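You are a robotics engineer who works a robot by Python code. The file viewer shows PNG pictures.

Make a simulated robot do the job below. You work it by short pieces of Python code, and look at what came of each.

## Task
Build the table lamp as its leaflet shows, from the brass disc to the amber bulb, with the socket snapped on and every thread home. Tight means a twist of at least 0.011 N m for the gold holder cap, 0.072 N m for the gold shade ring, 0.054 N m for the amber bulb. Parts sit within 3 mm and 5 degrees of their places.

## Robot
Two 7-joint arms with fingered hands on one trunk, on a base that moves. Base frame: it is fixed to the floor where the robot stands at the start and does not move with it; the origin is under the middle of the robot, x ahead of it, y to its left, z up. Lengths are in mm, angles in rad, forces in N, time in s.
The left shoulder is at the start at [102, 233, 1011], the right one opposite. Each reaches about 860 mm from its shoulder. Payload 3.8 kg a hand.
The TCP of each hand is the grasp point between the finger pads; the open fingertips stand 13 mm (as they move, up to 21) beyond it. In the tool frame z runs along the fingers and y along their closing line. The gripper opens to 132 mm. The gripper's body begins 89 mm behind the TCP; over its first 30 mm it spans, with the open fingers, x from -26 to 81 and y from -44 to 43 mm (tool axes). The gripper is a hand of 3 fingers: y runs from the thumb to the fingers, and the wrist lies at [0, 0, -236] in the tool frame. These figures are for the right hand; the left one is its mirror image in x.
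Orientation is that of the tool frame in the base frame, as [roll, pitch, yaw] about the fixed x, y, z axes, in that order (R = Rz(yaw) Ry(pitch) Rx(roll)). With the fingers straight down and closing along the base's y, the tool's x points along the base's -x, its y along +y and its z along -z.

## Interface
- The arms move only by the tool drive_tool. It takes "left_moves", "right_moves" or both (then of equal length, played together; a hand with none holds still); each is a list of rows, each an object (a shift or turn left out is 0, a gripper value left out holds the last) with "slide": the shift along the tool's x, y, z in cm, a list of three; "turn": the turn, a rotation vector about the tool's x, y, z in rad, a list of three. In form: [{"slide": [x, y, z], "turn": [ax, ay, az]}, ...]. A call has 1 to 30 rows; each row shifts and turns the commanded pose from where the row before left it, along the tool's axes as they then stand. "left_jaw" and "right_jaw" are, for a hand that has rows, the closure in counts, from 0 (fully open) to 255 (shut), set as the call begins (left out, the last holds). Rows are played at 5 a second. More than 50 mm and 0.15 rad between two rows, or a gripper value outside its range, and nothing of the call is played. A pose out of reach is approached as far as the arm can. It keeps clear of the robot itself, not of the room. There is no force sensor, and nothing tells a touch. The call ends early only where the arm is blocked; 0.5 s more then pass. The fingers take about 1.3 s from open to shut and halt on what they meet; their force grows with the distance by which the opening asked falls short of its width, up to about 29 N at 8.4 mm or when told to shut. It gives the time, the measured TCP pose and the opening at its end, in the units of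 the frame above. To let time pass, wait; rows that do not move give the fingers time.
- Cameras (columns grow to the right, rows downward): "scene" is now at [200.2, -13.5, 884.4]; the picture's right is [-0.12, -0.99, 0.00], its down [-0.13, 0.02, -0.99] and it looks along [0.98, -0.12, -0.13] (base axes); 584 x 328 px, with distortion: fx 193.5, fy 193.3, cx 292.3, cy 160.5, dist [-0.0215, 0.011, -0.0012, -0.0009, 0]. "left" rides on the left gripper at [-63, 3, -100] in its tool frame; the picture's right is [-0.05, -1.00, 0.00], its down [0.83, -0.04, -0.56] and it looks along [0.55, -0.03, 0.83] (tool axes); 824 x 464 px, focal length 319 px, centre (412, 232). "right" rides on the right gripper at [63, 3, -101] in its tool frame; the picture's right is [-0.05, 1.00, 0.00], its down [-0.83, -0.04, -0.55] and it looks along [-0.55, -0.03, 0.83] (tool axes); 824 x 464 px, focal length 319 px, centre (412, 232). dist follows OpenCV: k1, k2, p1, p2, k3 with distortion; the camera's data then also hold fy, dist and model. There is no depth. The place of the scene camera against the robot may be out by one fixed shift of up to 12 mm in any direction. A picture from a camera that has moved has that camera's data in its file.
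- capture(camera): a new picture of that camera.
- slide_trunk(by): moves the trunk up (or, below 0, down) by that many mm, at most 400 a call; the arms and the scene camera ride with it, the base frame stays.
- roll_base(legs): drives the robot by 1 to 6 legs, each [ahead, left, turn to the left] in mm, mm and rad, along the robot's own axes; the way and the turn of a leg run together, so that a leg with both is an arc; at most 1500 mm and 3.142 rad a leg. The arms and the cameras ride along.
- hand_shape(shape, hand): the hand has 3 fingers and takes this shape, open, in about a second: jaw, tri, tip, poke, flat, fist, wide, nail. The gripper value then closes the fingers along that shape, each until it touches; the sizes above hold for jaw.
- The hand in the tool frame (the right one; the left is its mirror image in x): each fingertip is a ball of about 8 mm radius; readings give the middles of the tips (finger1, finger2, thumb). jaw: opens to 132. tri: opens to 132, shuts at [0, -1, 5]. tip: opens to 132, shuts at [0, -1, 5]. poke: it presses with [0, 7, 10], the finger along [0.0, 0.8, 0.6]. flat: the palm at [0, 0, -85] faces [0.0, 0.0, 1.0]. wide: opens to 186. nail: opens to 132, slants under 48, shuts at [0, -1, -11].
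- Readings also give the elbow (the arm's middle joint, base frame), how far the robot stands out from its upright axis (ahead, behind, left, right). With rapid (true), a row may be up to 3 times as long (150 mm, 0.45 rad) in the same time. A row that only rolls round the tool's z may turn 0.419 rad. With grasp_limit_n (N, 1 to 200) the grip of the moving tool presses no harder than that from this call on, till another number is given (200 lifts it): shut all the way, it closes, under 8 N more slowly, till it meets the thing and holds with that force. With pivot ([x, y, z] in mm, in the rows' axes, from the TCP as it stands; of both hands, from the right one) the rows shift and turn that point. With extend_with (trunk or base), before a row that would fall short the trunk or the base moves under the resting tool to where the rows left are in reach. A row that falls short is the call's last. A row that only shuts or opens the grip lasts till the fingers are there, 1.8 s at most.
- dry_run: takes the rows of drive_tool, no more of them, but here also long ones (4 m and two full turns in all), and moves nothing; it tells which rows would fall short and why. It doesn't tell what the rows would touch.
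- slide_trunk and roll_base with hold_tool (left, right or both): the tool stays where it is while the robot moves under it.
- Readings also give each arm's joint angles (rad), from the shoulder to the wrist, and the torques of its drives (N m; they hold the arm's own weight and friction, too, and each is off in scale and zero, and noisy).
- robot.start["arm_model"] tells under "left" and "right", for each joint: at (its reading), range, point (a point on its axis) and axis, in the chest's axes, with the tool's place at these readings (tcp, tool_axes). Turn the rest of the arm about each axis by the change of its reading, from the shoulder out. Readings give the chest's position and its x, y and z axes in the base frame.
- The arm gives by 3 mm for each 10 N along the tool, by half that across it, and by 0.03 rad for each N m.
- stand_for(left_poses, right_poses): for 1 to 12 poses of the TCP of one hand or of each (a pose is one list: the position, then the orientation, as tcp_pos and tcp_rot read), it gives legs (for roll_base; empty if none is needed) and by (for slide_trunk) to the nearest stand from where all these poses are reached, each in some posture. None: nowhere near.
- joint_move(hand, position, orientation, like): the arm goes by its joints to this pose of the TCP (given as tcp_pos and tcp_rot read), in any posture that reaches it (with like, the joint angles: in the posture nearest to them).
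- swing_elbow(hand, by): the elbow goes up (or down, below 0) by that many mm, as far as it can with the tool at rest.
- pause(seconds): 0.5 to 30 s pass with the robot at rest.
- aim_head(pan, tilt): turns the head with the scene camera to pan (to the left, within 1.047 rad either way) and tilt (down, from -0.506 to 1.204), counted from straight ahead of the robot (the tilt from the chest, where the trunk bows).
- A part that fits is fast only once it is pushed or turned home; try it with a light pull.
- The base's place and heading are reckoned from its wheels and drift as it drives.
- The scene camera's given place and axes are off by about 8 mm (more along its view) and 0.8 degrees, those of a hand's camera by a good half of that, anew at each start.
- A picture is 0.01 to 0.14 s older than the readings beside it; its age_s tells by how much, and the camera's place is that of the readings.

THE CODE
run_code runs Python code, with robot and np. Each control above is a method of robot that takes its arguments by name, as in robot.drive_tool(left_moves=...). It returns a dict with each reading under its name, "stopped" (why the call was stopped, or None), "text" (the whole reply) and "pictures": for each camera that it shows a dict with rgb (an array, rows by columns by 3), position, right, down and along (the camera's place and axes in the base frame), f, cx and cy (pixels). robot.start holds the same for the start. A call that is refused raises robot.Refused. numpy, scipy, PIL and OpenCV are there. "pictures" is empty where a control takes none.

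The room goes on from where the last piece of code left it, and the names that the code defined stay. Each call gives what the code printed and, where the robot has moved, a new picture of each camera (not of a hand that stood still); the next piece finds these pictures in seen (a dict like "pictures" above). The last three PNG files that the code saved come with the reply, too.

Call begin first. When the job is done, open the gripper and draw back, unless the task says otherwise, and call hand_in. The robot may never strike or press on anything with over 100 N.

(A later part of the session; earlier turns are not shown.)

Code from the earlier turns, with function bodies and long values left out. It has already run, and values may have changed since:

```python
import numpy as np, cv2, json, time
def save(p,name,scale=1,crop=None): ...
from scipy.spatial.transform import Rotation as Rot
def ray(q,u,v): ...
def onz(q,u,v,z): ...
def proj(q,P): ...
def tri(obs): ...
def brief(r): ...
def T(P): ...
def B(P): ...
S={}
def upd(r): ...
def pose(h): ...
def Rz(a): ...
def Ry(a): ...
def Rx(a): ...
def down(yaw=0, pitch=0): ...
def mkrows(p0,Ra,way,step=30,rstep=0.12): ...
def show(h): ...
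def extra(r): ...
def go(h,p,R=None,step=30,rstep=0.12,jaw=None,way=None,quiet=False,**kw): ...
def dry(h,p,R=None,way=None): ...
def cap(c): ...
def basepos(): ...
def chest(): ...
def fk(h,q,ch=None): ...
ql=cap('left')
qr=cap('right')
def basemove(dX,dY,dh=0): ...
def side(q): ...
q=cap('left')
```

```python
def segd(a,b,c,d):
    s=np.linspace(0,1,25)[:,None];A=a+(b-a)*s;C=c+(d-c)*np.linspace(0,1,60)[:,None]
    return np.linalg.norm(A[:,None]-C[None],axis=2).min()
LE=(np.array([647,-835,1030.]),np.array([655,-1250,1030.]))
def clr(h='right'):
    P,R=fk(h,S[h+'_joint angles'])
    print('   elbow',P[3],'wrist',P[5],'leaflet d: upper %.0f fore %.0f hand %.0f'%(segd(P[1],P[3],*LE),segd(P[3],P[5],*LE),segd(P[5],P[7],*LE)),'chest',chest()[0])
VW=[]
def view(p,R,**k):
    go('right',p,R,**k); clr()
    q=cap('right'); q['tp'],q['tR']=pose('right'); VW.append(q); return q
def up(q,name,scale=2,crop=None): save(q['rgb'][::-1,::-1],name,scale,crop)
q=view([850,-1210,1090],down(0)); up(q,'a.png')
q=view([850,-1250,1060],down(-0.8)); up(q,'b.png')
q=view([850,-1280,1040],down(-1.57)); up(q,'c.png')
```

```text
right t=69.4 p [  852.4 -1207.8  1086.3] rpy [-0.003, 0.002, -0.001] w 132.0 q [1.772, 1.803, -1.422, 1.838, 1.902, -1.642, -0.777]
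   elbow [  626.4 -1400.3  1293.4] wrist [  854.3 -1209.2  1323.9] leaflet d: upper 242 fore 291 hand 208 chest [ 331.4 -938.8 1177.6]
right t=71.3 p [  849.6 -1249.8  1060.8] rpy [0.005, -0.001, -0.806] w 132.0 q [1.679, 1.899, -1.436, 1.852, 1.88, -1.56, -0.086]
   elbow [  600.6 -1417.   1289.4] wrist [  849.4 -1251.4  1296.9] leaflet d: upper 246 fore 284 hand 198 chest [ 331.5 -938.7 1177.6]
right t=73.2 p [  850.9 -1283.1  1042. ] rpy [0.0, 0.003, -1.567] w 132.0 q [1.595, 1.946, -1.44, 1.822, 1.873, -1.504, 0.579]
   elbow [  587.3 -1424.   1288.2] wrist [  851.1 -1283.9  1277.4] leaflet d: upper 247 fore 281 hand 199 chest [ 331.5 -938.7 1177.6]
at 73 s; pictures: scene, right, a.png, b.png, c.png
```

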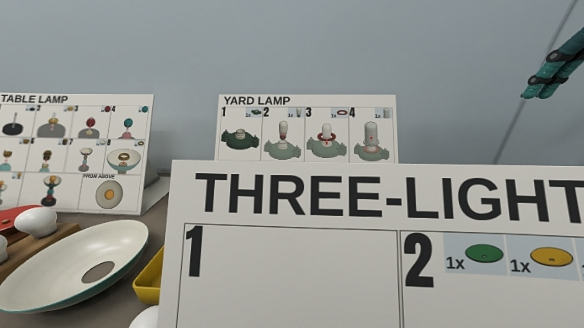

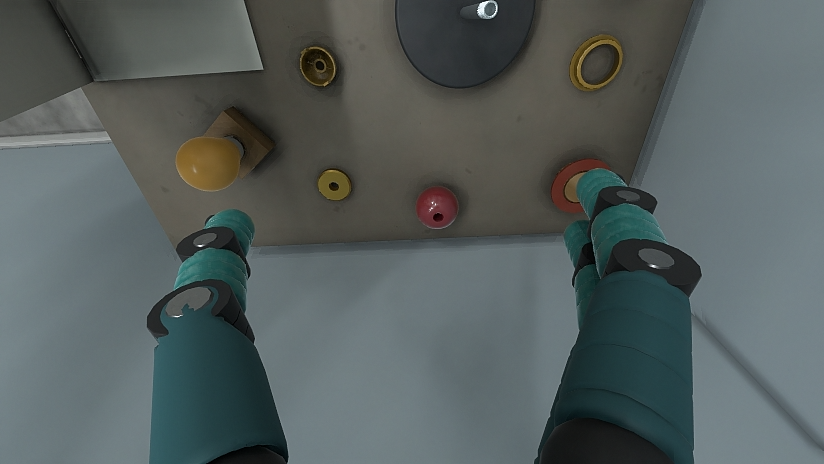

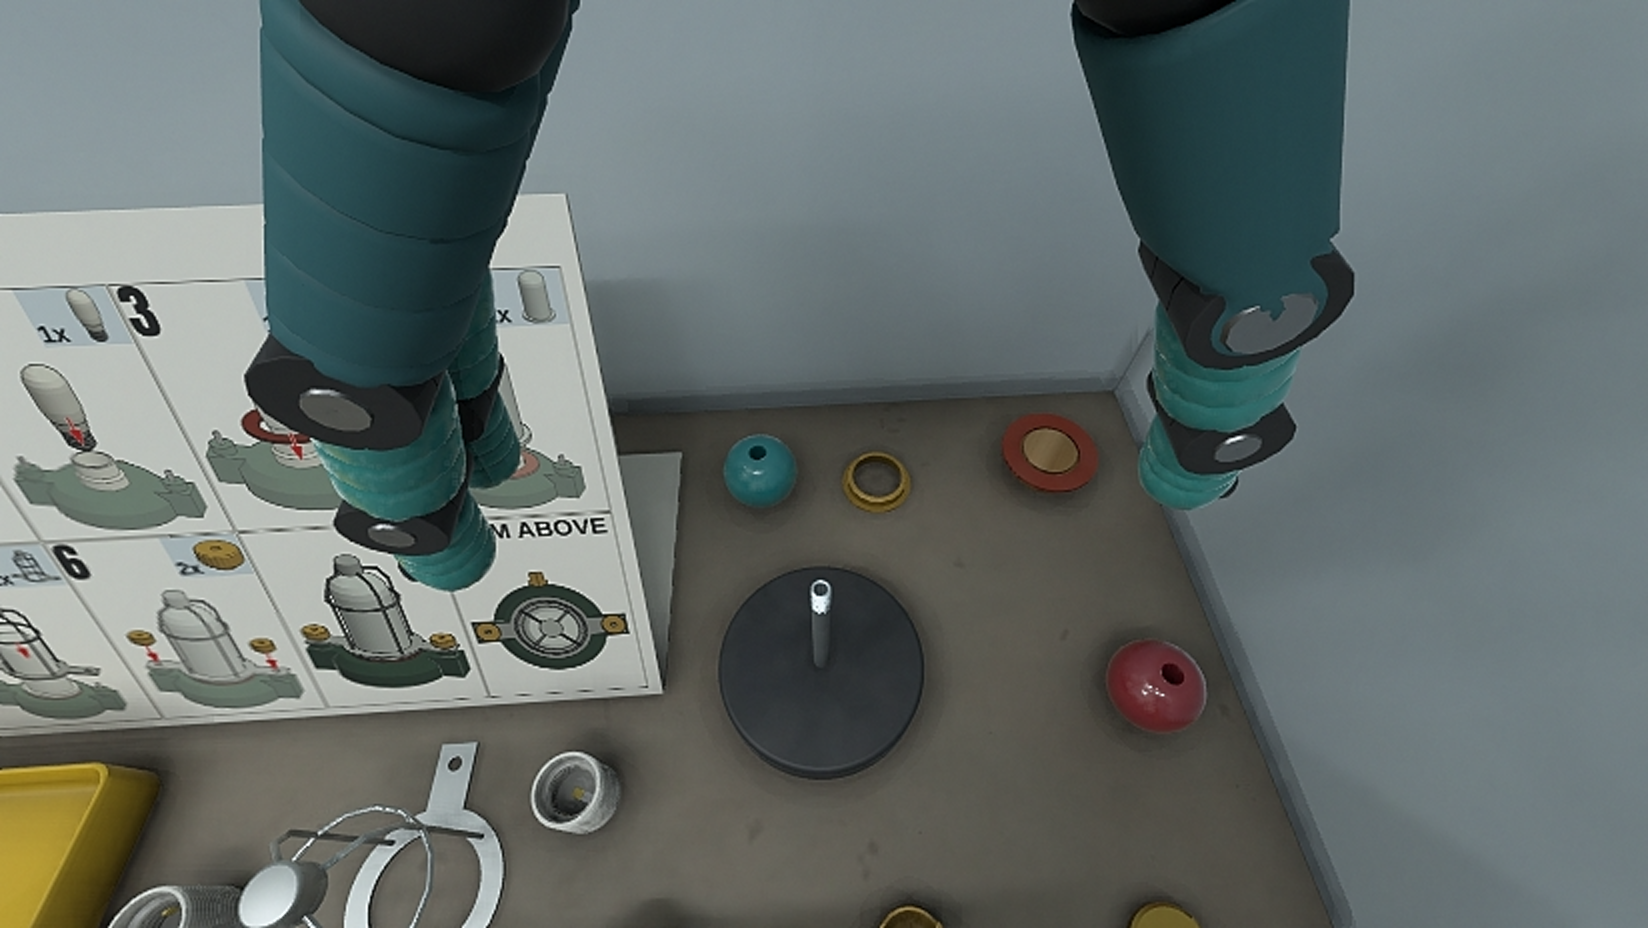

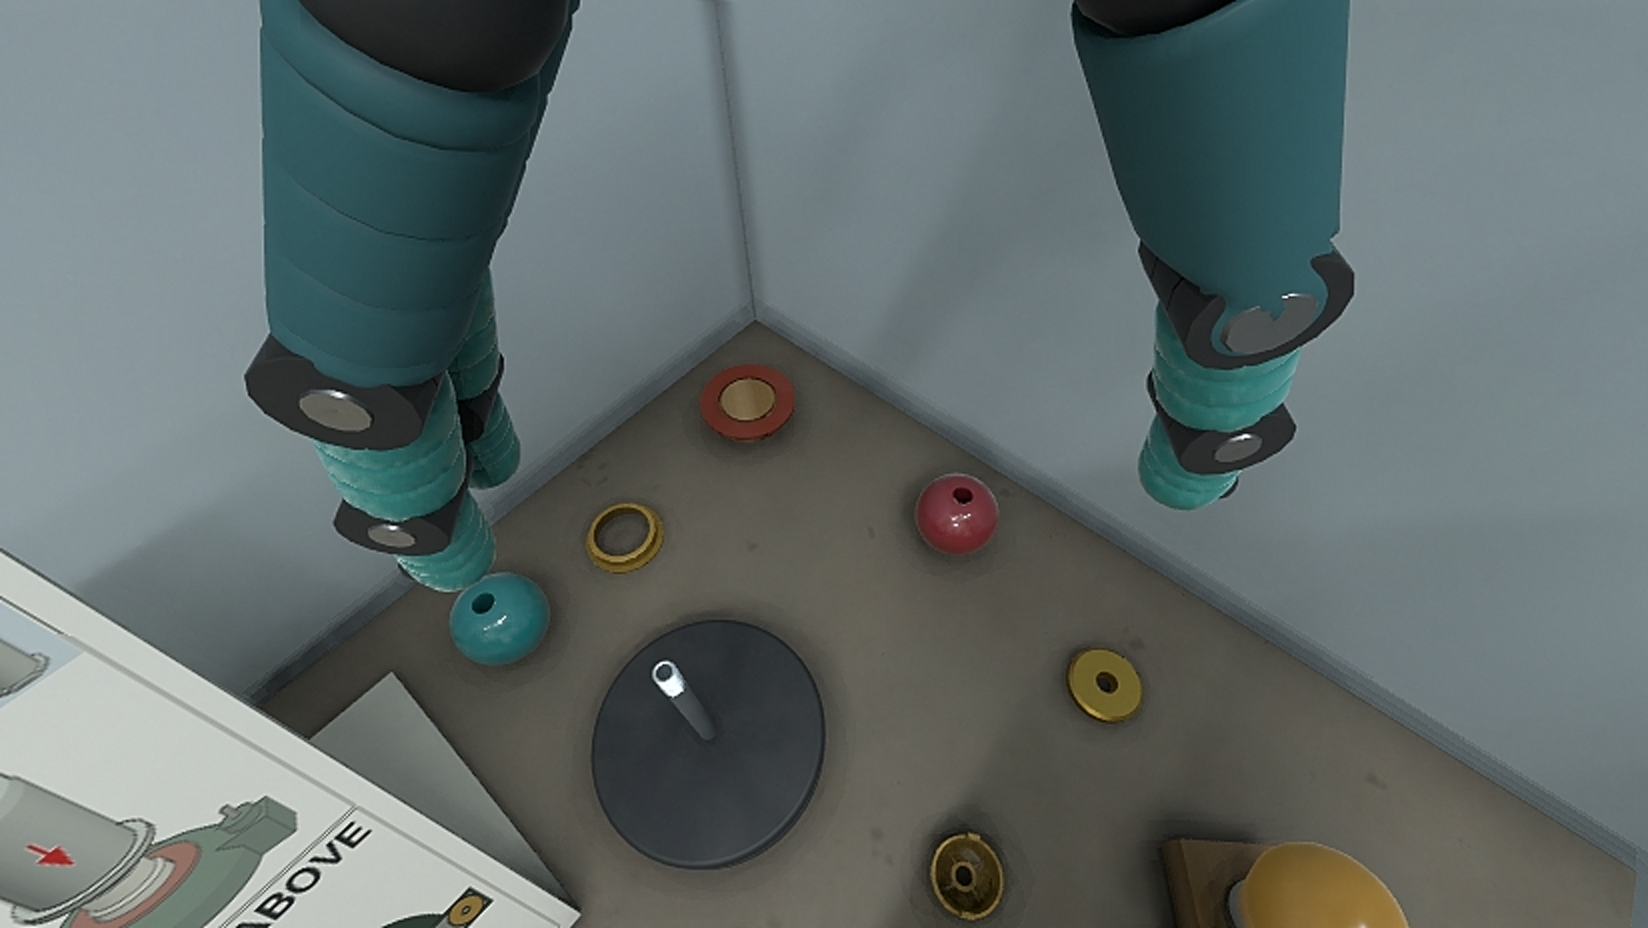

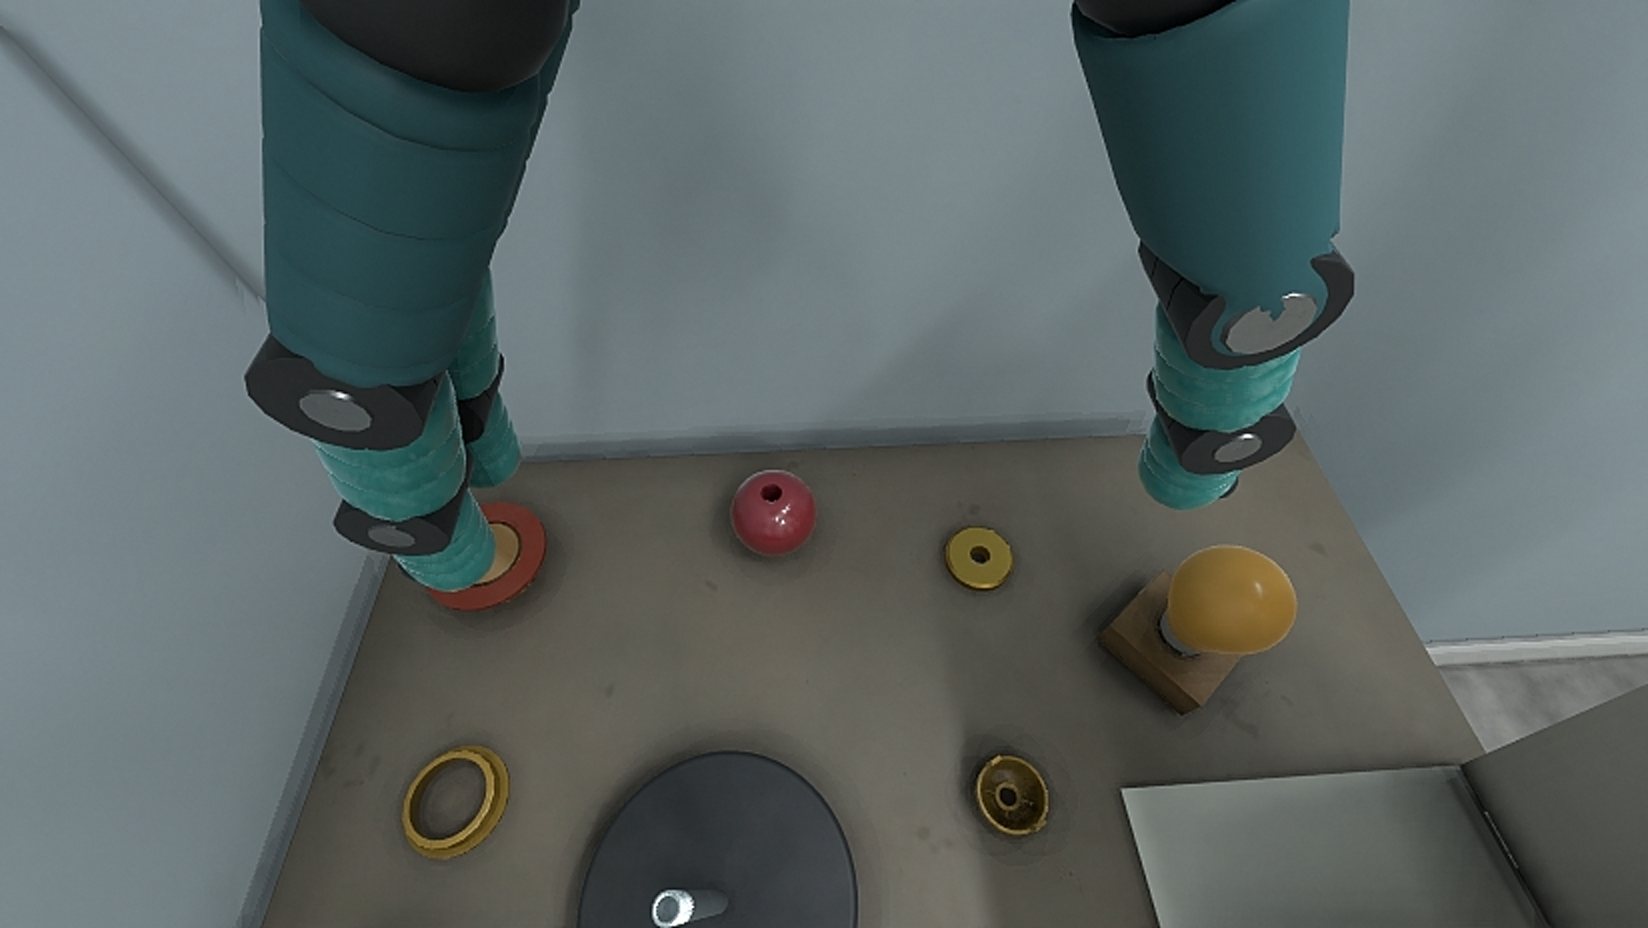

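```python
print(S['stands out'],S['right_joint torques'])
r=upd(robot.swing_elbow(hand='right',by=120)); extra(r); show('right'); clr(); print(S['stands out'],S['right_joint torques'])
q=view([900,-1230,1000],down(-1.57)); up(q,'a.png')
```

```text
[436.0, 280.0, 612.0, 612.0] [6.17, 3.52, 4.95, -1.1, -0.09, 0.2, 0.08]
right t=76.2 p [  851.3 -1282.9  1041.7] rpy [0.001, 0.001, -1.565] w 132.0 q [2.608, 1.868, -2.58, 1.765, 1.854, -1.429, 0.559]
   elbow [  585.3 -1417.2  1310.7] wrist [  850.2 -1282.8  1277.4] leaflet d: upper 275 fore 289 hand 198 chest [ 321.3 -941.1 1185.1]
[436.0, 280.0, 611.0, 606.0] [6.16, -10.92, 4.98, -1.16, -0.05, 0.13, 0.06]
right t=77.2 p [  896.5 -1227.6  1005.5] rpy [0.009, 0.003, -1.566] w 132.0 q [2.307, 1.641, -2.395, 1.691, 1.969, -1.227, 0.602]
   elbow [  645.8 -1368.3  1329.2] wrist [  895.  -1228.2  1241.7] leaflet d: upper 259 fore 284 hand 242 chest [ 327.9 -939.3 1180.1]
at 77 s; pictures: scene, right, left, a.png
```

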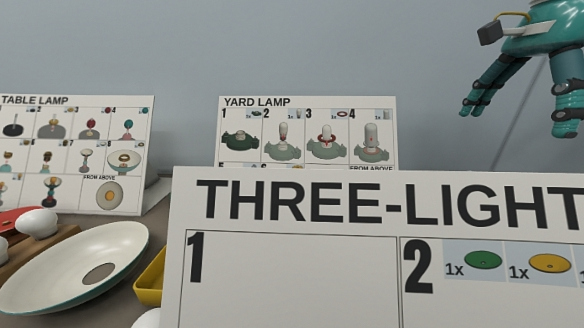

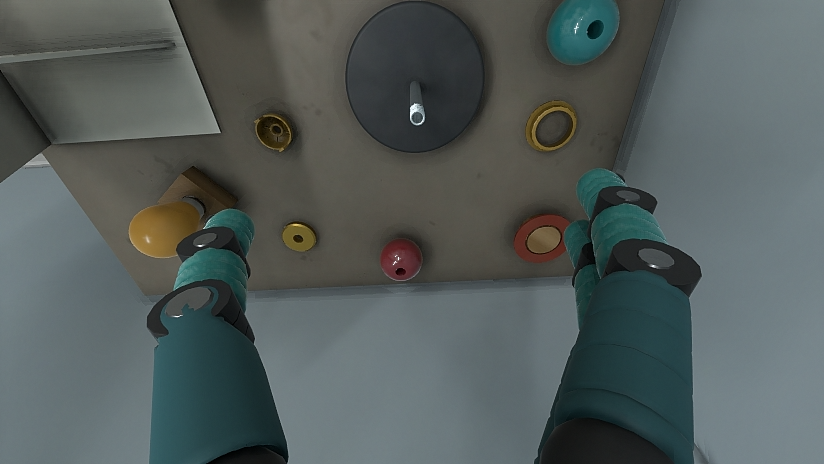

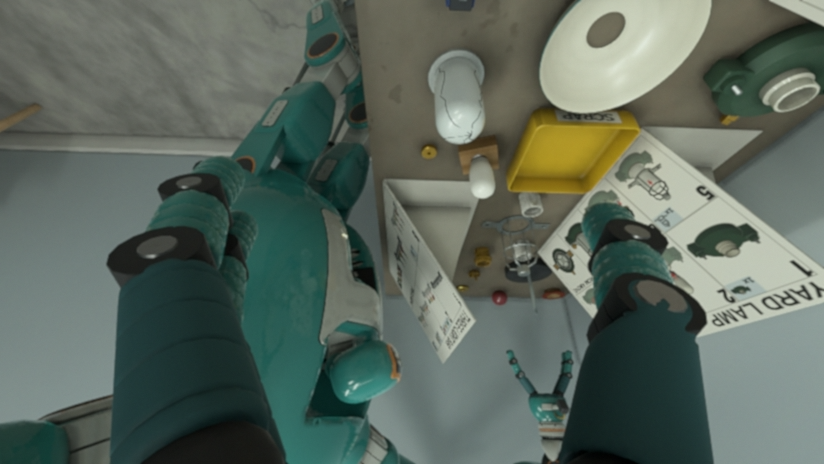

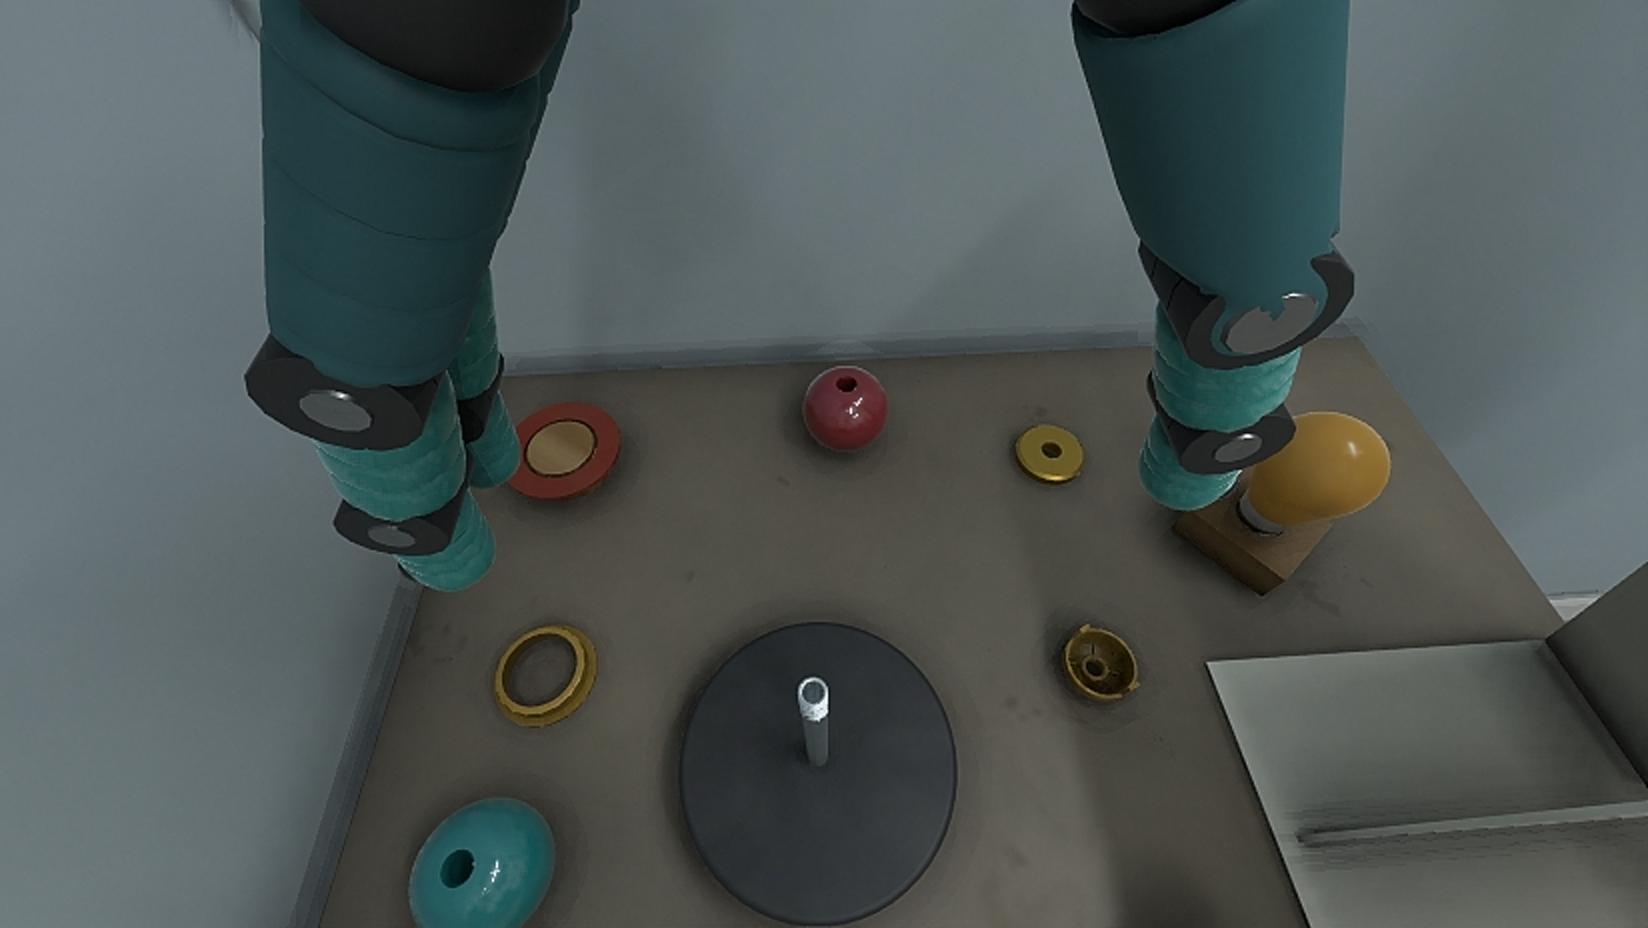

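```python
go('right',[880,-1260,1080],down(-0.8)); clr()
basemove(0,70); show('right'); clr()
VW=[]
for p,R in [([850,-1230,1060],down(-0.8)),([870,-1250,1000],down(-1.57)),([900,-1260,1010],down(-2.3)),([890,-1290,1010],down(-3.05))]:
    q=view(p,R)
up(VW[-2],'a.png');up(VW[-1],'b.png')
```

```text
right t=79.1 p [  881.5 -1263.9  1072. ] rpy [-0.005, 0.004, -0.798] w 132.0 q [2.344, 1.824, -2.117, 1.676, 1.894, -1.567, -0.201]
   elbow [  619.5 -1400.3  1302.7] wrist [  884.7 -1262.5  1309.5] leaflet d: upper 250 fore 299 hand 233 chest [ 334.8 -937.6 1174.1]
base (array([ 338.6, -861.9,    0. ]), 0.368) [472.0, 280.0, 613.0, 602.0] 80.9
right t=80.9 p [  883.2 -1190.6  1071.5] rpy [-0.008, 0.004, -0.8] w 132.0 q [2.344, 1.822, -2.119, 1.676, 1.895, -1.567, -0.199]
   elbow [  620.1 -1327.7  1303.3] wrist [  885.1 -1189.5  1309.4] leaflet d: upper 250 fore 280 hand 234 chest [ 334.7 -865.5 1174.6]
right t=81.8 p [  850.6 -1232.1  1061.5] rpy [0.004, -0.003, -0.799] w 132.0 q [2.344, 2.004, -2.077, 1.773, 1.806, -1.623, -0.239]
   elbow [  580.3 -1357.1  1274.3] wrist [  850.5 -1231.4  1298.7] leaflet d: upper 248 fore 261 hand 200 chest [ 335.  -864.6 1174.5]
right t=83.6 p [  870.8 -1247.9   999.9] rpy [-0.006, -0.001, -1.576] w 132.0 q [2.169, 1.943, -2.136, 1.707, 1.82, -1.408, 0.456]
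   elbow [  594.6 -1349.8  1278.6] wrist [  872.  -1246.6  1236.4] leaflet d: upper 244 fore 244 hand 216 chest [ 335.2 -864.6 1174.5]
right t=85.3 p [  896.6 -1258.1  1010.6] rpy [-0.004, -0.0, -2.298] w 132.0 q [2.107, 1.871, -2.089, 1.56, 1.876, -1.412, 1.091]
   elbow [  613.2 -1337.9  1285.6] wrist [  899.  -1259.2  1246.8] leaflet d: upper 242 fore 256 hand 244 chest [ 335.2 -864.6 1174.5]
right t=87.1 p [  891.3 -1291.5  1010.3] rpy [0.005, 0.006, -3.051] w 132.0 q [2.054, 1.923, -2.039, 1.531, 1.855, -1.426, 1.768]
   elbow [  599.8 -1346.8  1280.2] wrist [  891.3 -1289.4  1246.5] leaflet d: upper 242 fore 255 hand 241 chest [ 335.1 -864.5 1174.5]
at 87 s; pictures: scene, right, left, a.png, b.png
```

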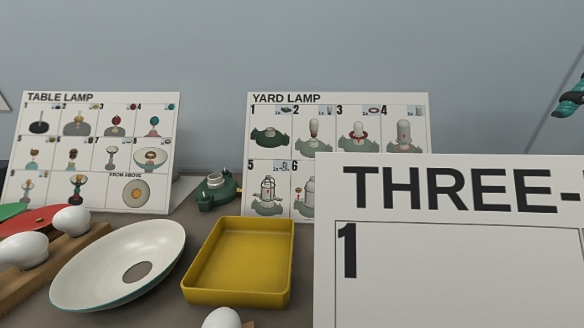

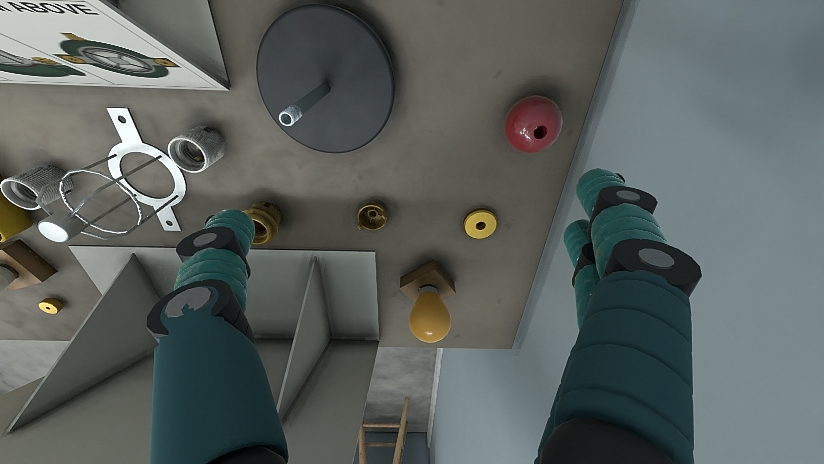

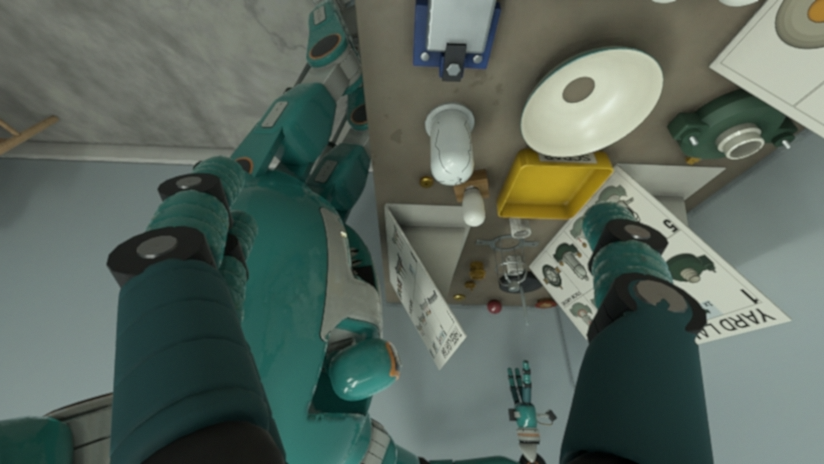

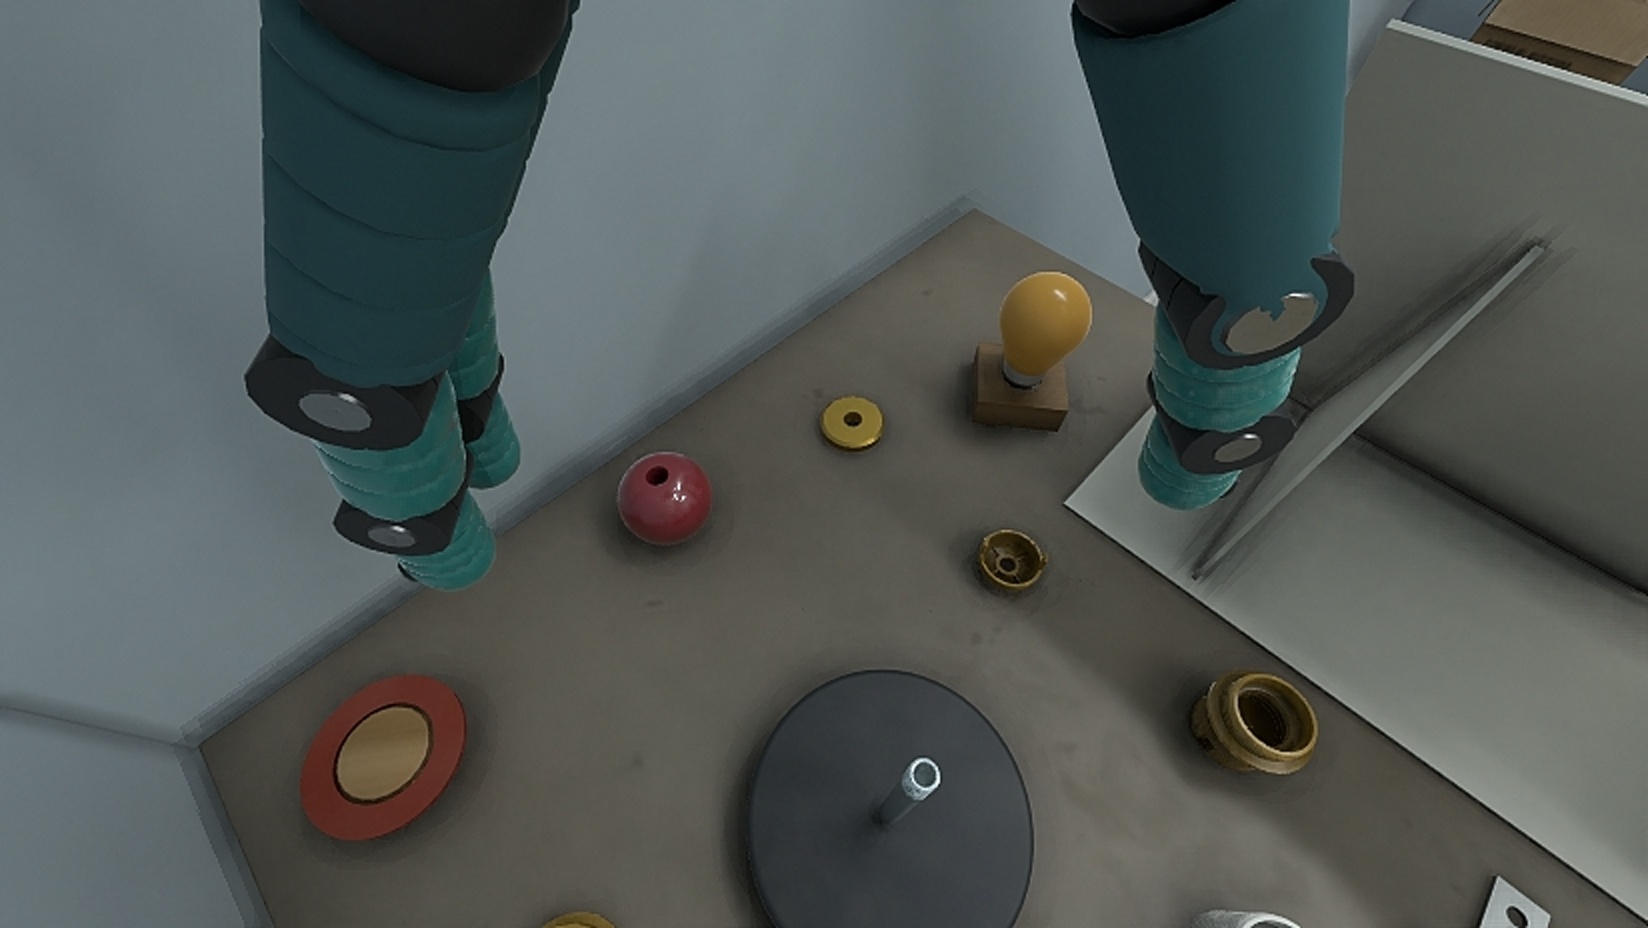

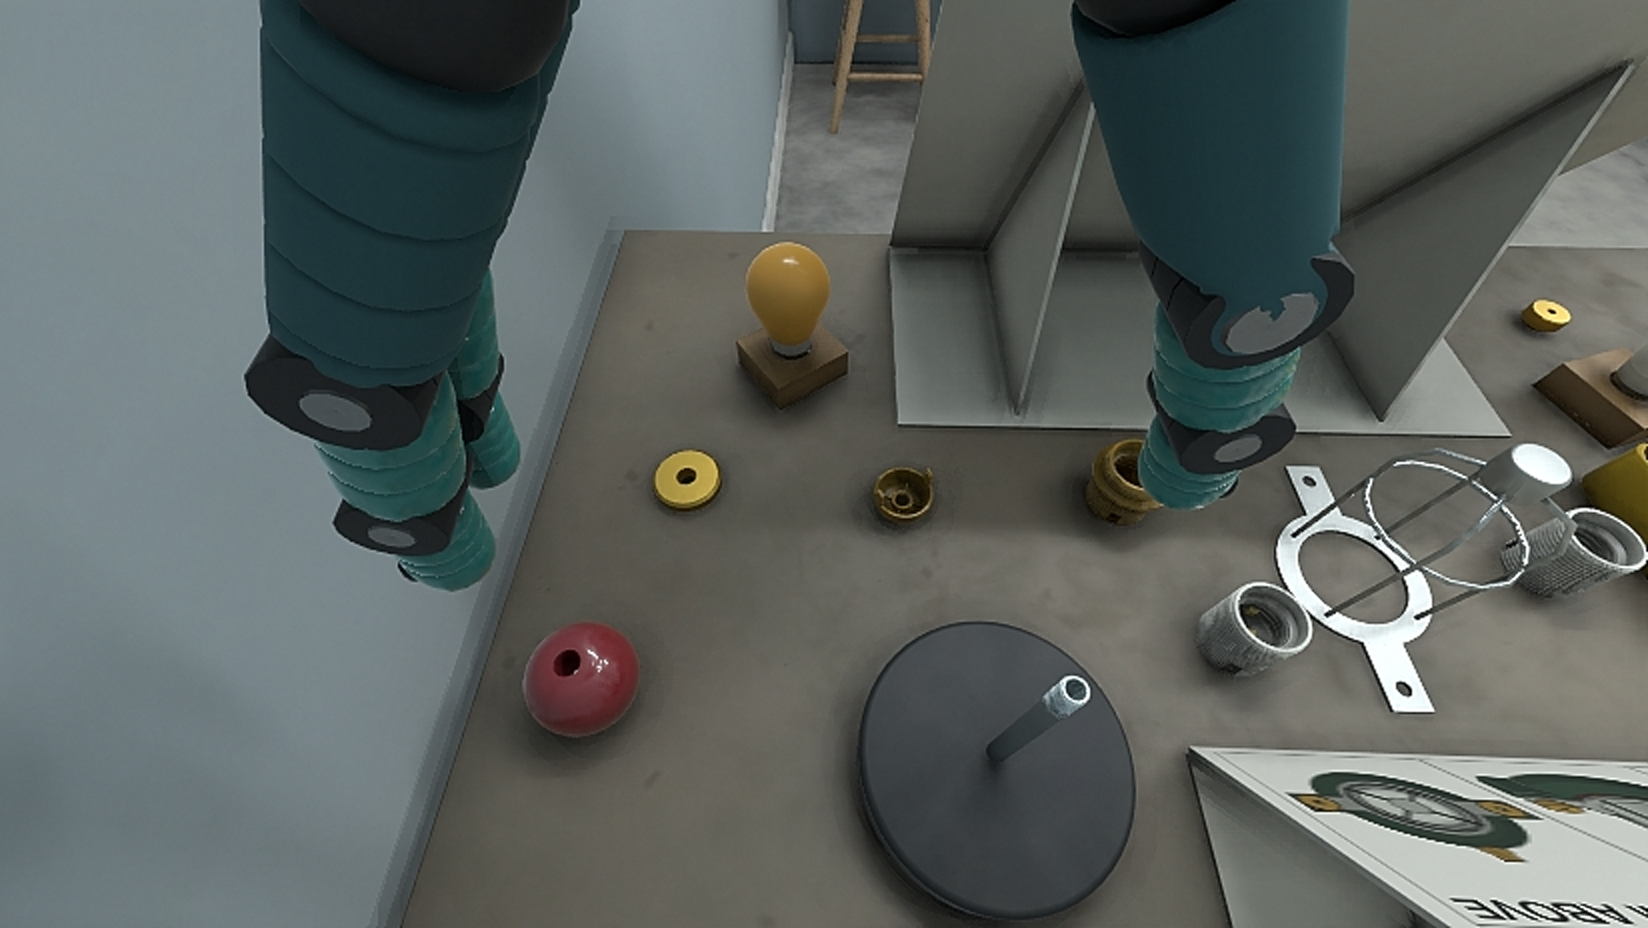

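```python
CMD={h:pose(h) for h in('left','right')}
LOG=[]
def sync(h): CMD[h]=pose(h)
def err(h):
    p,R=pose(h); return p-CMD[h][0], Rot.from_matrix(R@CMD[h][1].T).as_rotvec()
def go(h,p=None,R=None,step=30,rstep=0.12,jaw=None,way=None,quiet=False,hold=0,**kw):
    p0,Ra=CMD[h]
    way=way or [(p0 if p is None else p,R)]
    rows=mkrows(p0,Ra,way,step,rstep)+[{}]*hold
    pe,Re=p0,Ra
    for pp,RR in way:
        pe=np.array(pp,float); Re=Re if RR is None else RR
    for i in range(0,len(rows),30):
        a={h+'_moves':[x if x else {'slide':[0,0,0]} for x in rows[i:i+30]]}
        if jaw is not None: a[h+'_jaw']=int(jaw)
        r=upd(robot.drive_tool(**a,**kw))
        extra(r)
        if r['stopped']: break
    CMD[h]=(pe,Re)
    e,w=err(h); LOG.append((h,pe,Re,pose(h),S[h+'_joint angles'],chest(),S[h+'_joint torques']))
    if r['stopped'] or np.linalg.norm(e)>15: print('  !! far from command',e)
    if not quiet: print(h,'t=%.1f'%S['time_s'],'p',pose(h)[0],'err',e,'rerr(mrad)',w*1000,'w',S[h+'_grip_width'],'q',S[h+'_joint angles'])
    return r
for p,R in [([880,-1200,1010],down(-2.6)),([850,-1170,1010],down(-1.9)),([830,-1180,990],down(-0.9)),([840,-1220,990],down(0)),([850,-1290,990],down(0.7)),([880,-1300,1000],down(1.1)),([860,-1280,980],down(0.2,0.25)),([830,-1280,980],down(-0.5,-0.25))]:
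    q=view(p,R)
up(VW[-3],'a.png');up(VW[-2],'b.png');up(VW[-1],'c.png')
print(q['f'],q['cx'],q['cy'],q.keys())
```

```text
right t=88.3 p [  879.8 -1201.8  1009.5] err [-0.2 -1.8 -0.5] rerr(mrad) [-1.4 -0.8  1.4] w 132.0 q [2.044, 1.861, -1.97, 1.745, 1.847, -1.407, 1.599]
   elbow [  616.2 -1335.7  1286.8] wrist [  880.1 -1200.9  1246.7] leaflet d: upper 241 fore 252 hand 226 chest [ 335.2 -864.5 1174.5]
right t=89.9 p [  847.4 -1169.6  1008.8] err [-2.6  0.4 -1.2] rerr(mrad) [ 0.8 -0.9  8.4] w 132.0 q [2.012, 1.89, -1.897, 1.913, 1.824, -1.412, 1.038]
   elbow [  608.7 -1340.5  1285.3] wrist [  849.8 -1168.2  1245.8] leaflet d: upper 242 fore 246 hand 197 chest [ 335.1 -864.5 1174.5]
right t=92.2 p [  829.1 -1180.1   989.6] err [-0.9 -0.1 -0.4] rerr(mrad) [ 0.  -3.3  2.6] w 132.0 q [1.918, 1.953, -1.852, 1.986, 1.792, -1.37, 0.047]
   elbow [  591.5 -1351.1  1279.8] wrist [  830.9 -1179.9  1227.1] leaflet d: upper 243 fore 231 hand 178 chest [ 335.1 -864.7 1174.5]
right t=94.3 p [  839.3 -1220.1   988.9] err [-0.7 -0.1 -1.1] rerr(mrad) [4.6 2.  6.6] w 132.0 q [1.845, 1.99, -1.817, 1.888, 1.812, -1.368, -1.004]
   elbow [  580.6 -1356.4  1278.1] wrist [  841.8 -1221.   1225. ] leaflet d: upper 244 fore 232 hand 187 chest [ 335.2 -864.6 1174.5]
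right t=95.9 p [  848.3 -1290.2   989.1] err [-1.7 -0.2 -0.9] rerr(mrad) [3.3 9.4 4.6] w 132.0 q [1.784, 2.037, -1.812, 1.712, 1.841, -1.375, -1.936]
   elbow [  566.2 -1362.4  1277. ] wrist [  852.  -1291.   1225.8] leaflet d: upper 246 fore 240 hand 200 chest [ 335.1 -864.7 1174.5]
right t=97.2 p [  879.9 -1299.5   999.1] err [-0.1  0.5 -0.9] rerr(mrad) [4.8 2.7 4.6] w 132.0 q [1.77, 1.96, -1.787, 1.564, 1.874, -1.401, -2.403]
   elbow [  589.3 -1352.6  1278.3] wrist [  880.8 -1300.4  1236.8] leaflet d: upper 241 fore 251 hand 231 chest [ 335.2 -864.6 1174.5]
right t=99.3 p [  860.2 -1278.8   978.4] err [ 0.2  1.2 -1.6] rerr(mrad) [-1.4  3.8  0.4] w 132.0 q [1.749, 2.164, -1.827, 1.901, 1.737, -1.08, -1.358]
   elbow [  523.5 -1374.7  1274.9] wrist [  802.2 -1289.8  1207.5] leaflet d: upper 251 fore 218 hand 188 chest [ 332.6 -865.  1174. ]
right t=101.3 p [  831.4 -1278.    979.2] err [ 1.4  2.  -0.8] rerr(mrad) [0.9 2.9 1.7] w 132.0 q [1.672, 1.934, -1.791, 1.546, 2.059, -1.497, -0.853]
   elbow [  593.9 -1350.4  1275.2] wrist [  881.6 -1306.8  1206.7] leaflet d: upper 239 fore 239 hand 184 chest [ 332.9 -864.8 1173.9]
318.7 412.0 232.0 dict_keys(['position', 'right', 'down', 'along', 'f', 'cx', 'cy', 'age_s', 'rgb', 'tp', 'tR'])
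at 101 s; pictures: scene, right, a.png, b.png, c.png
```

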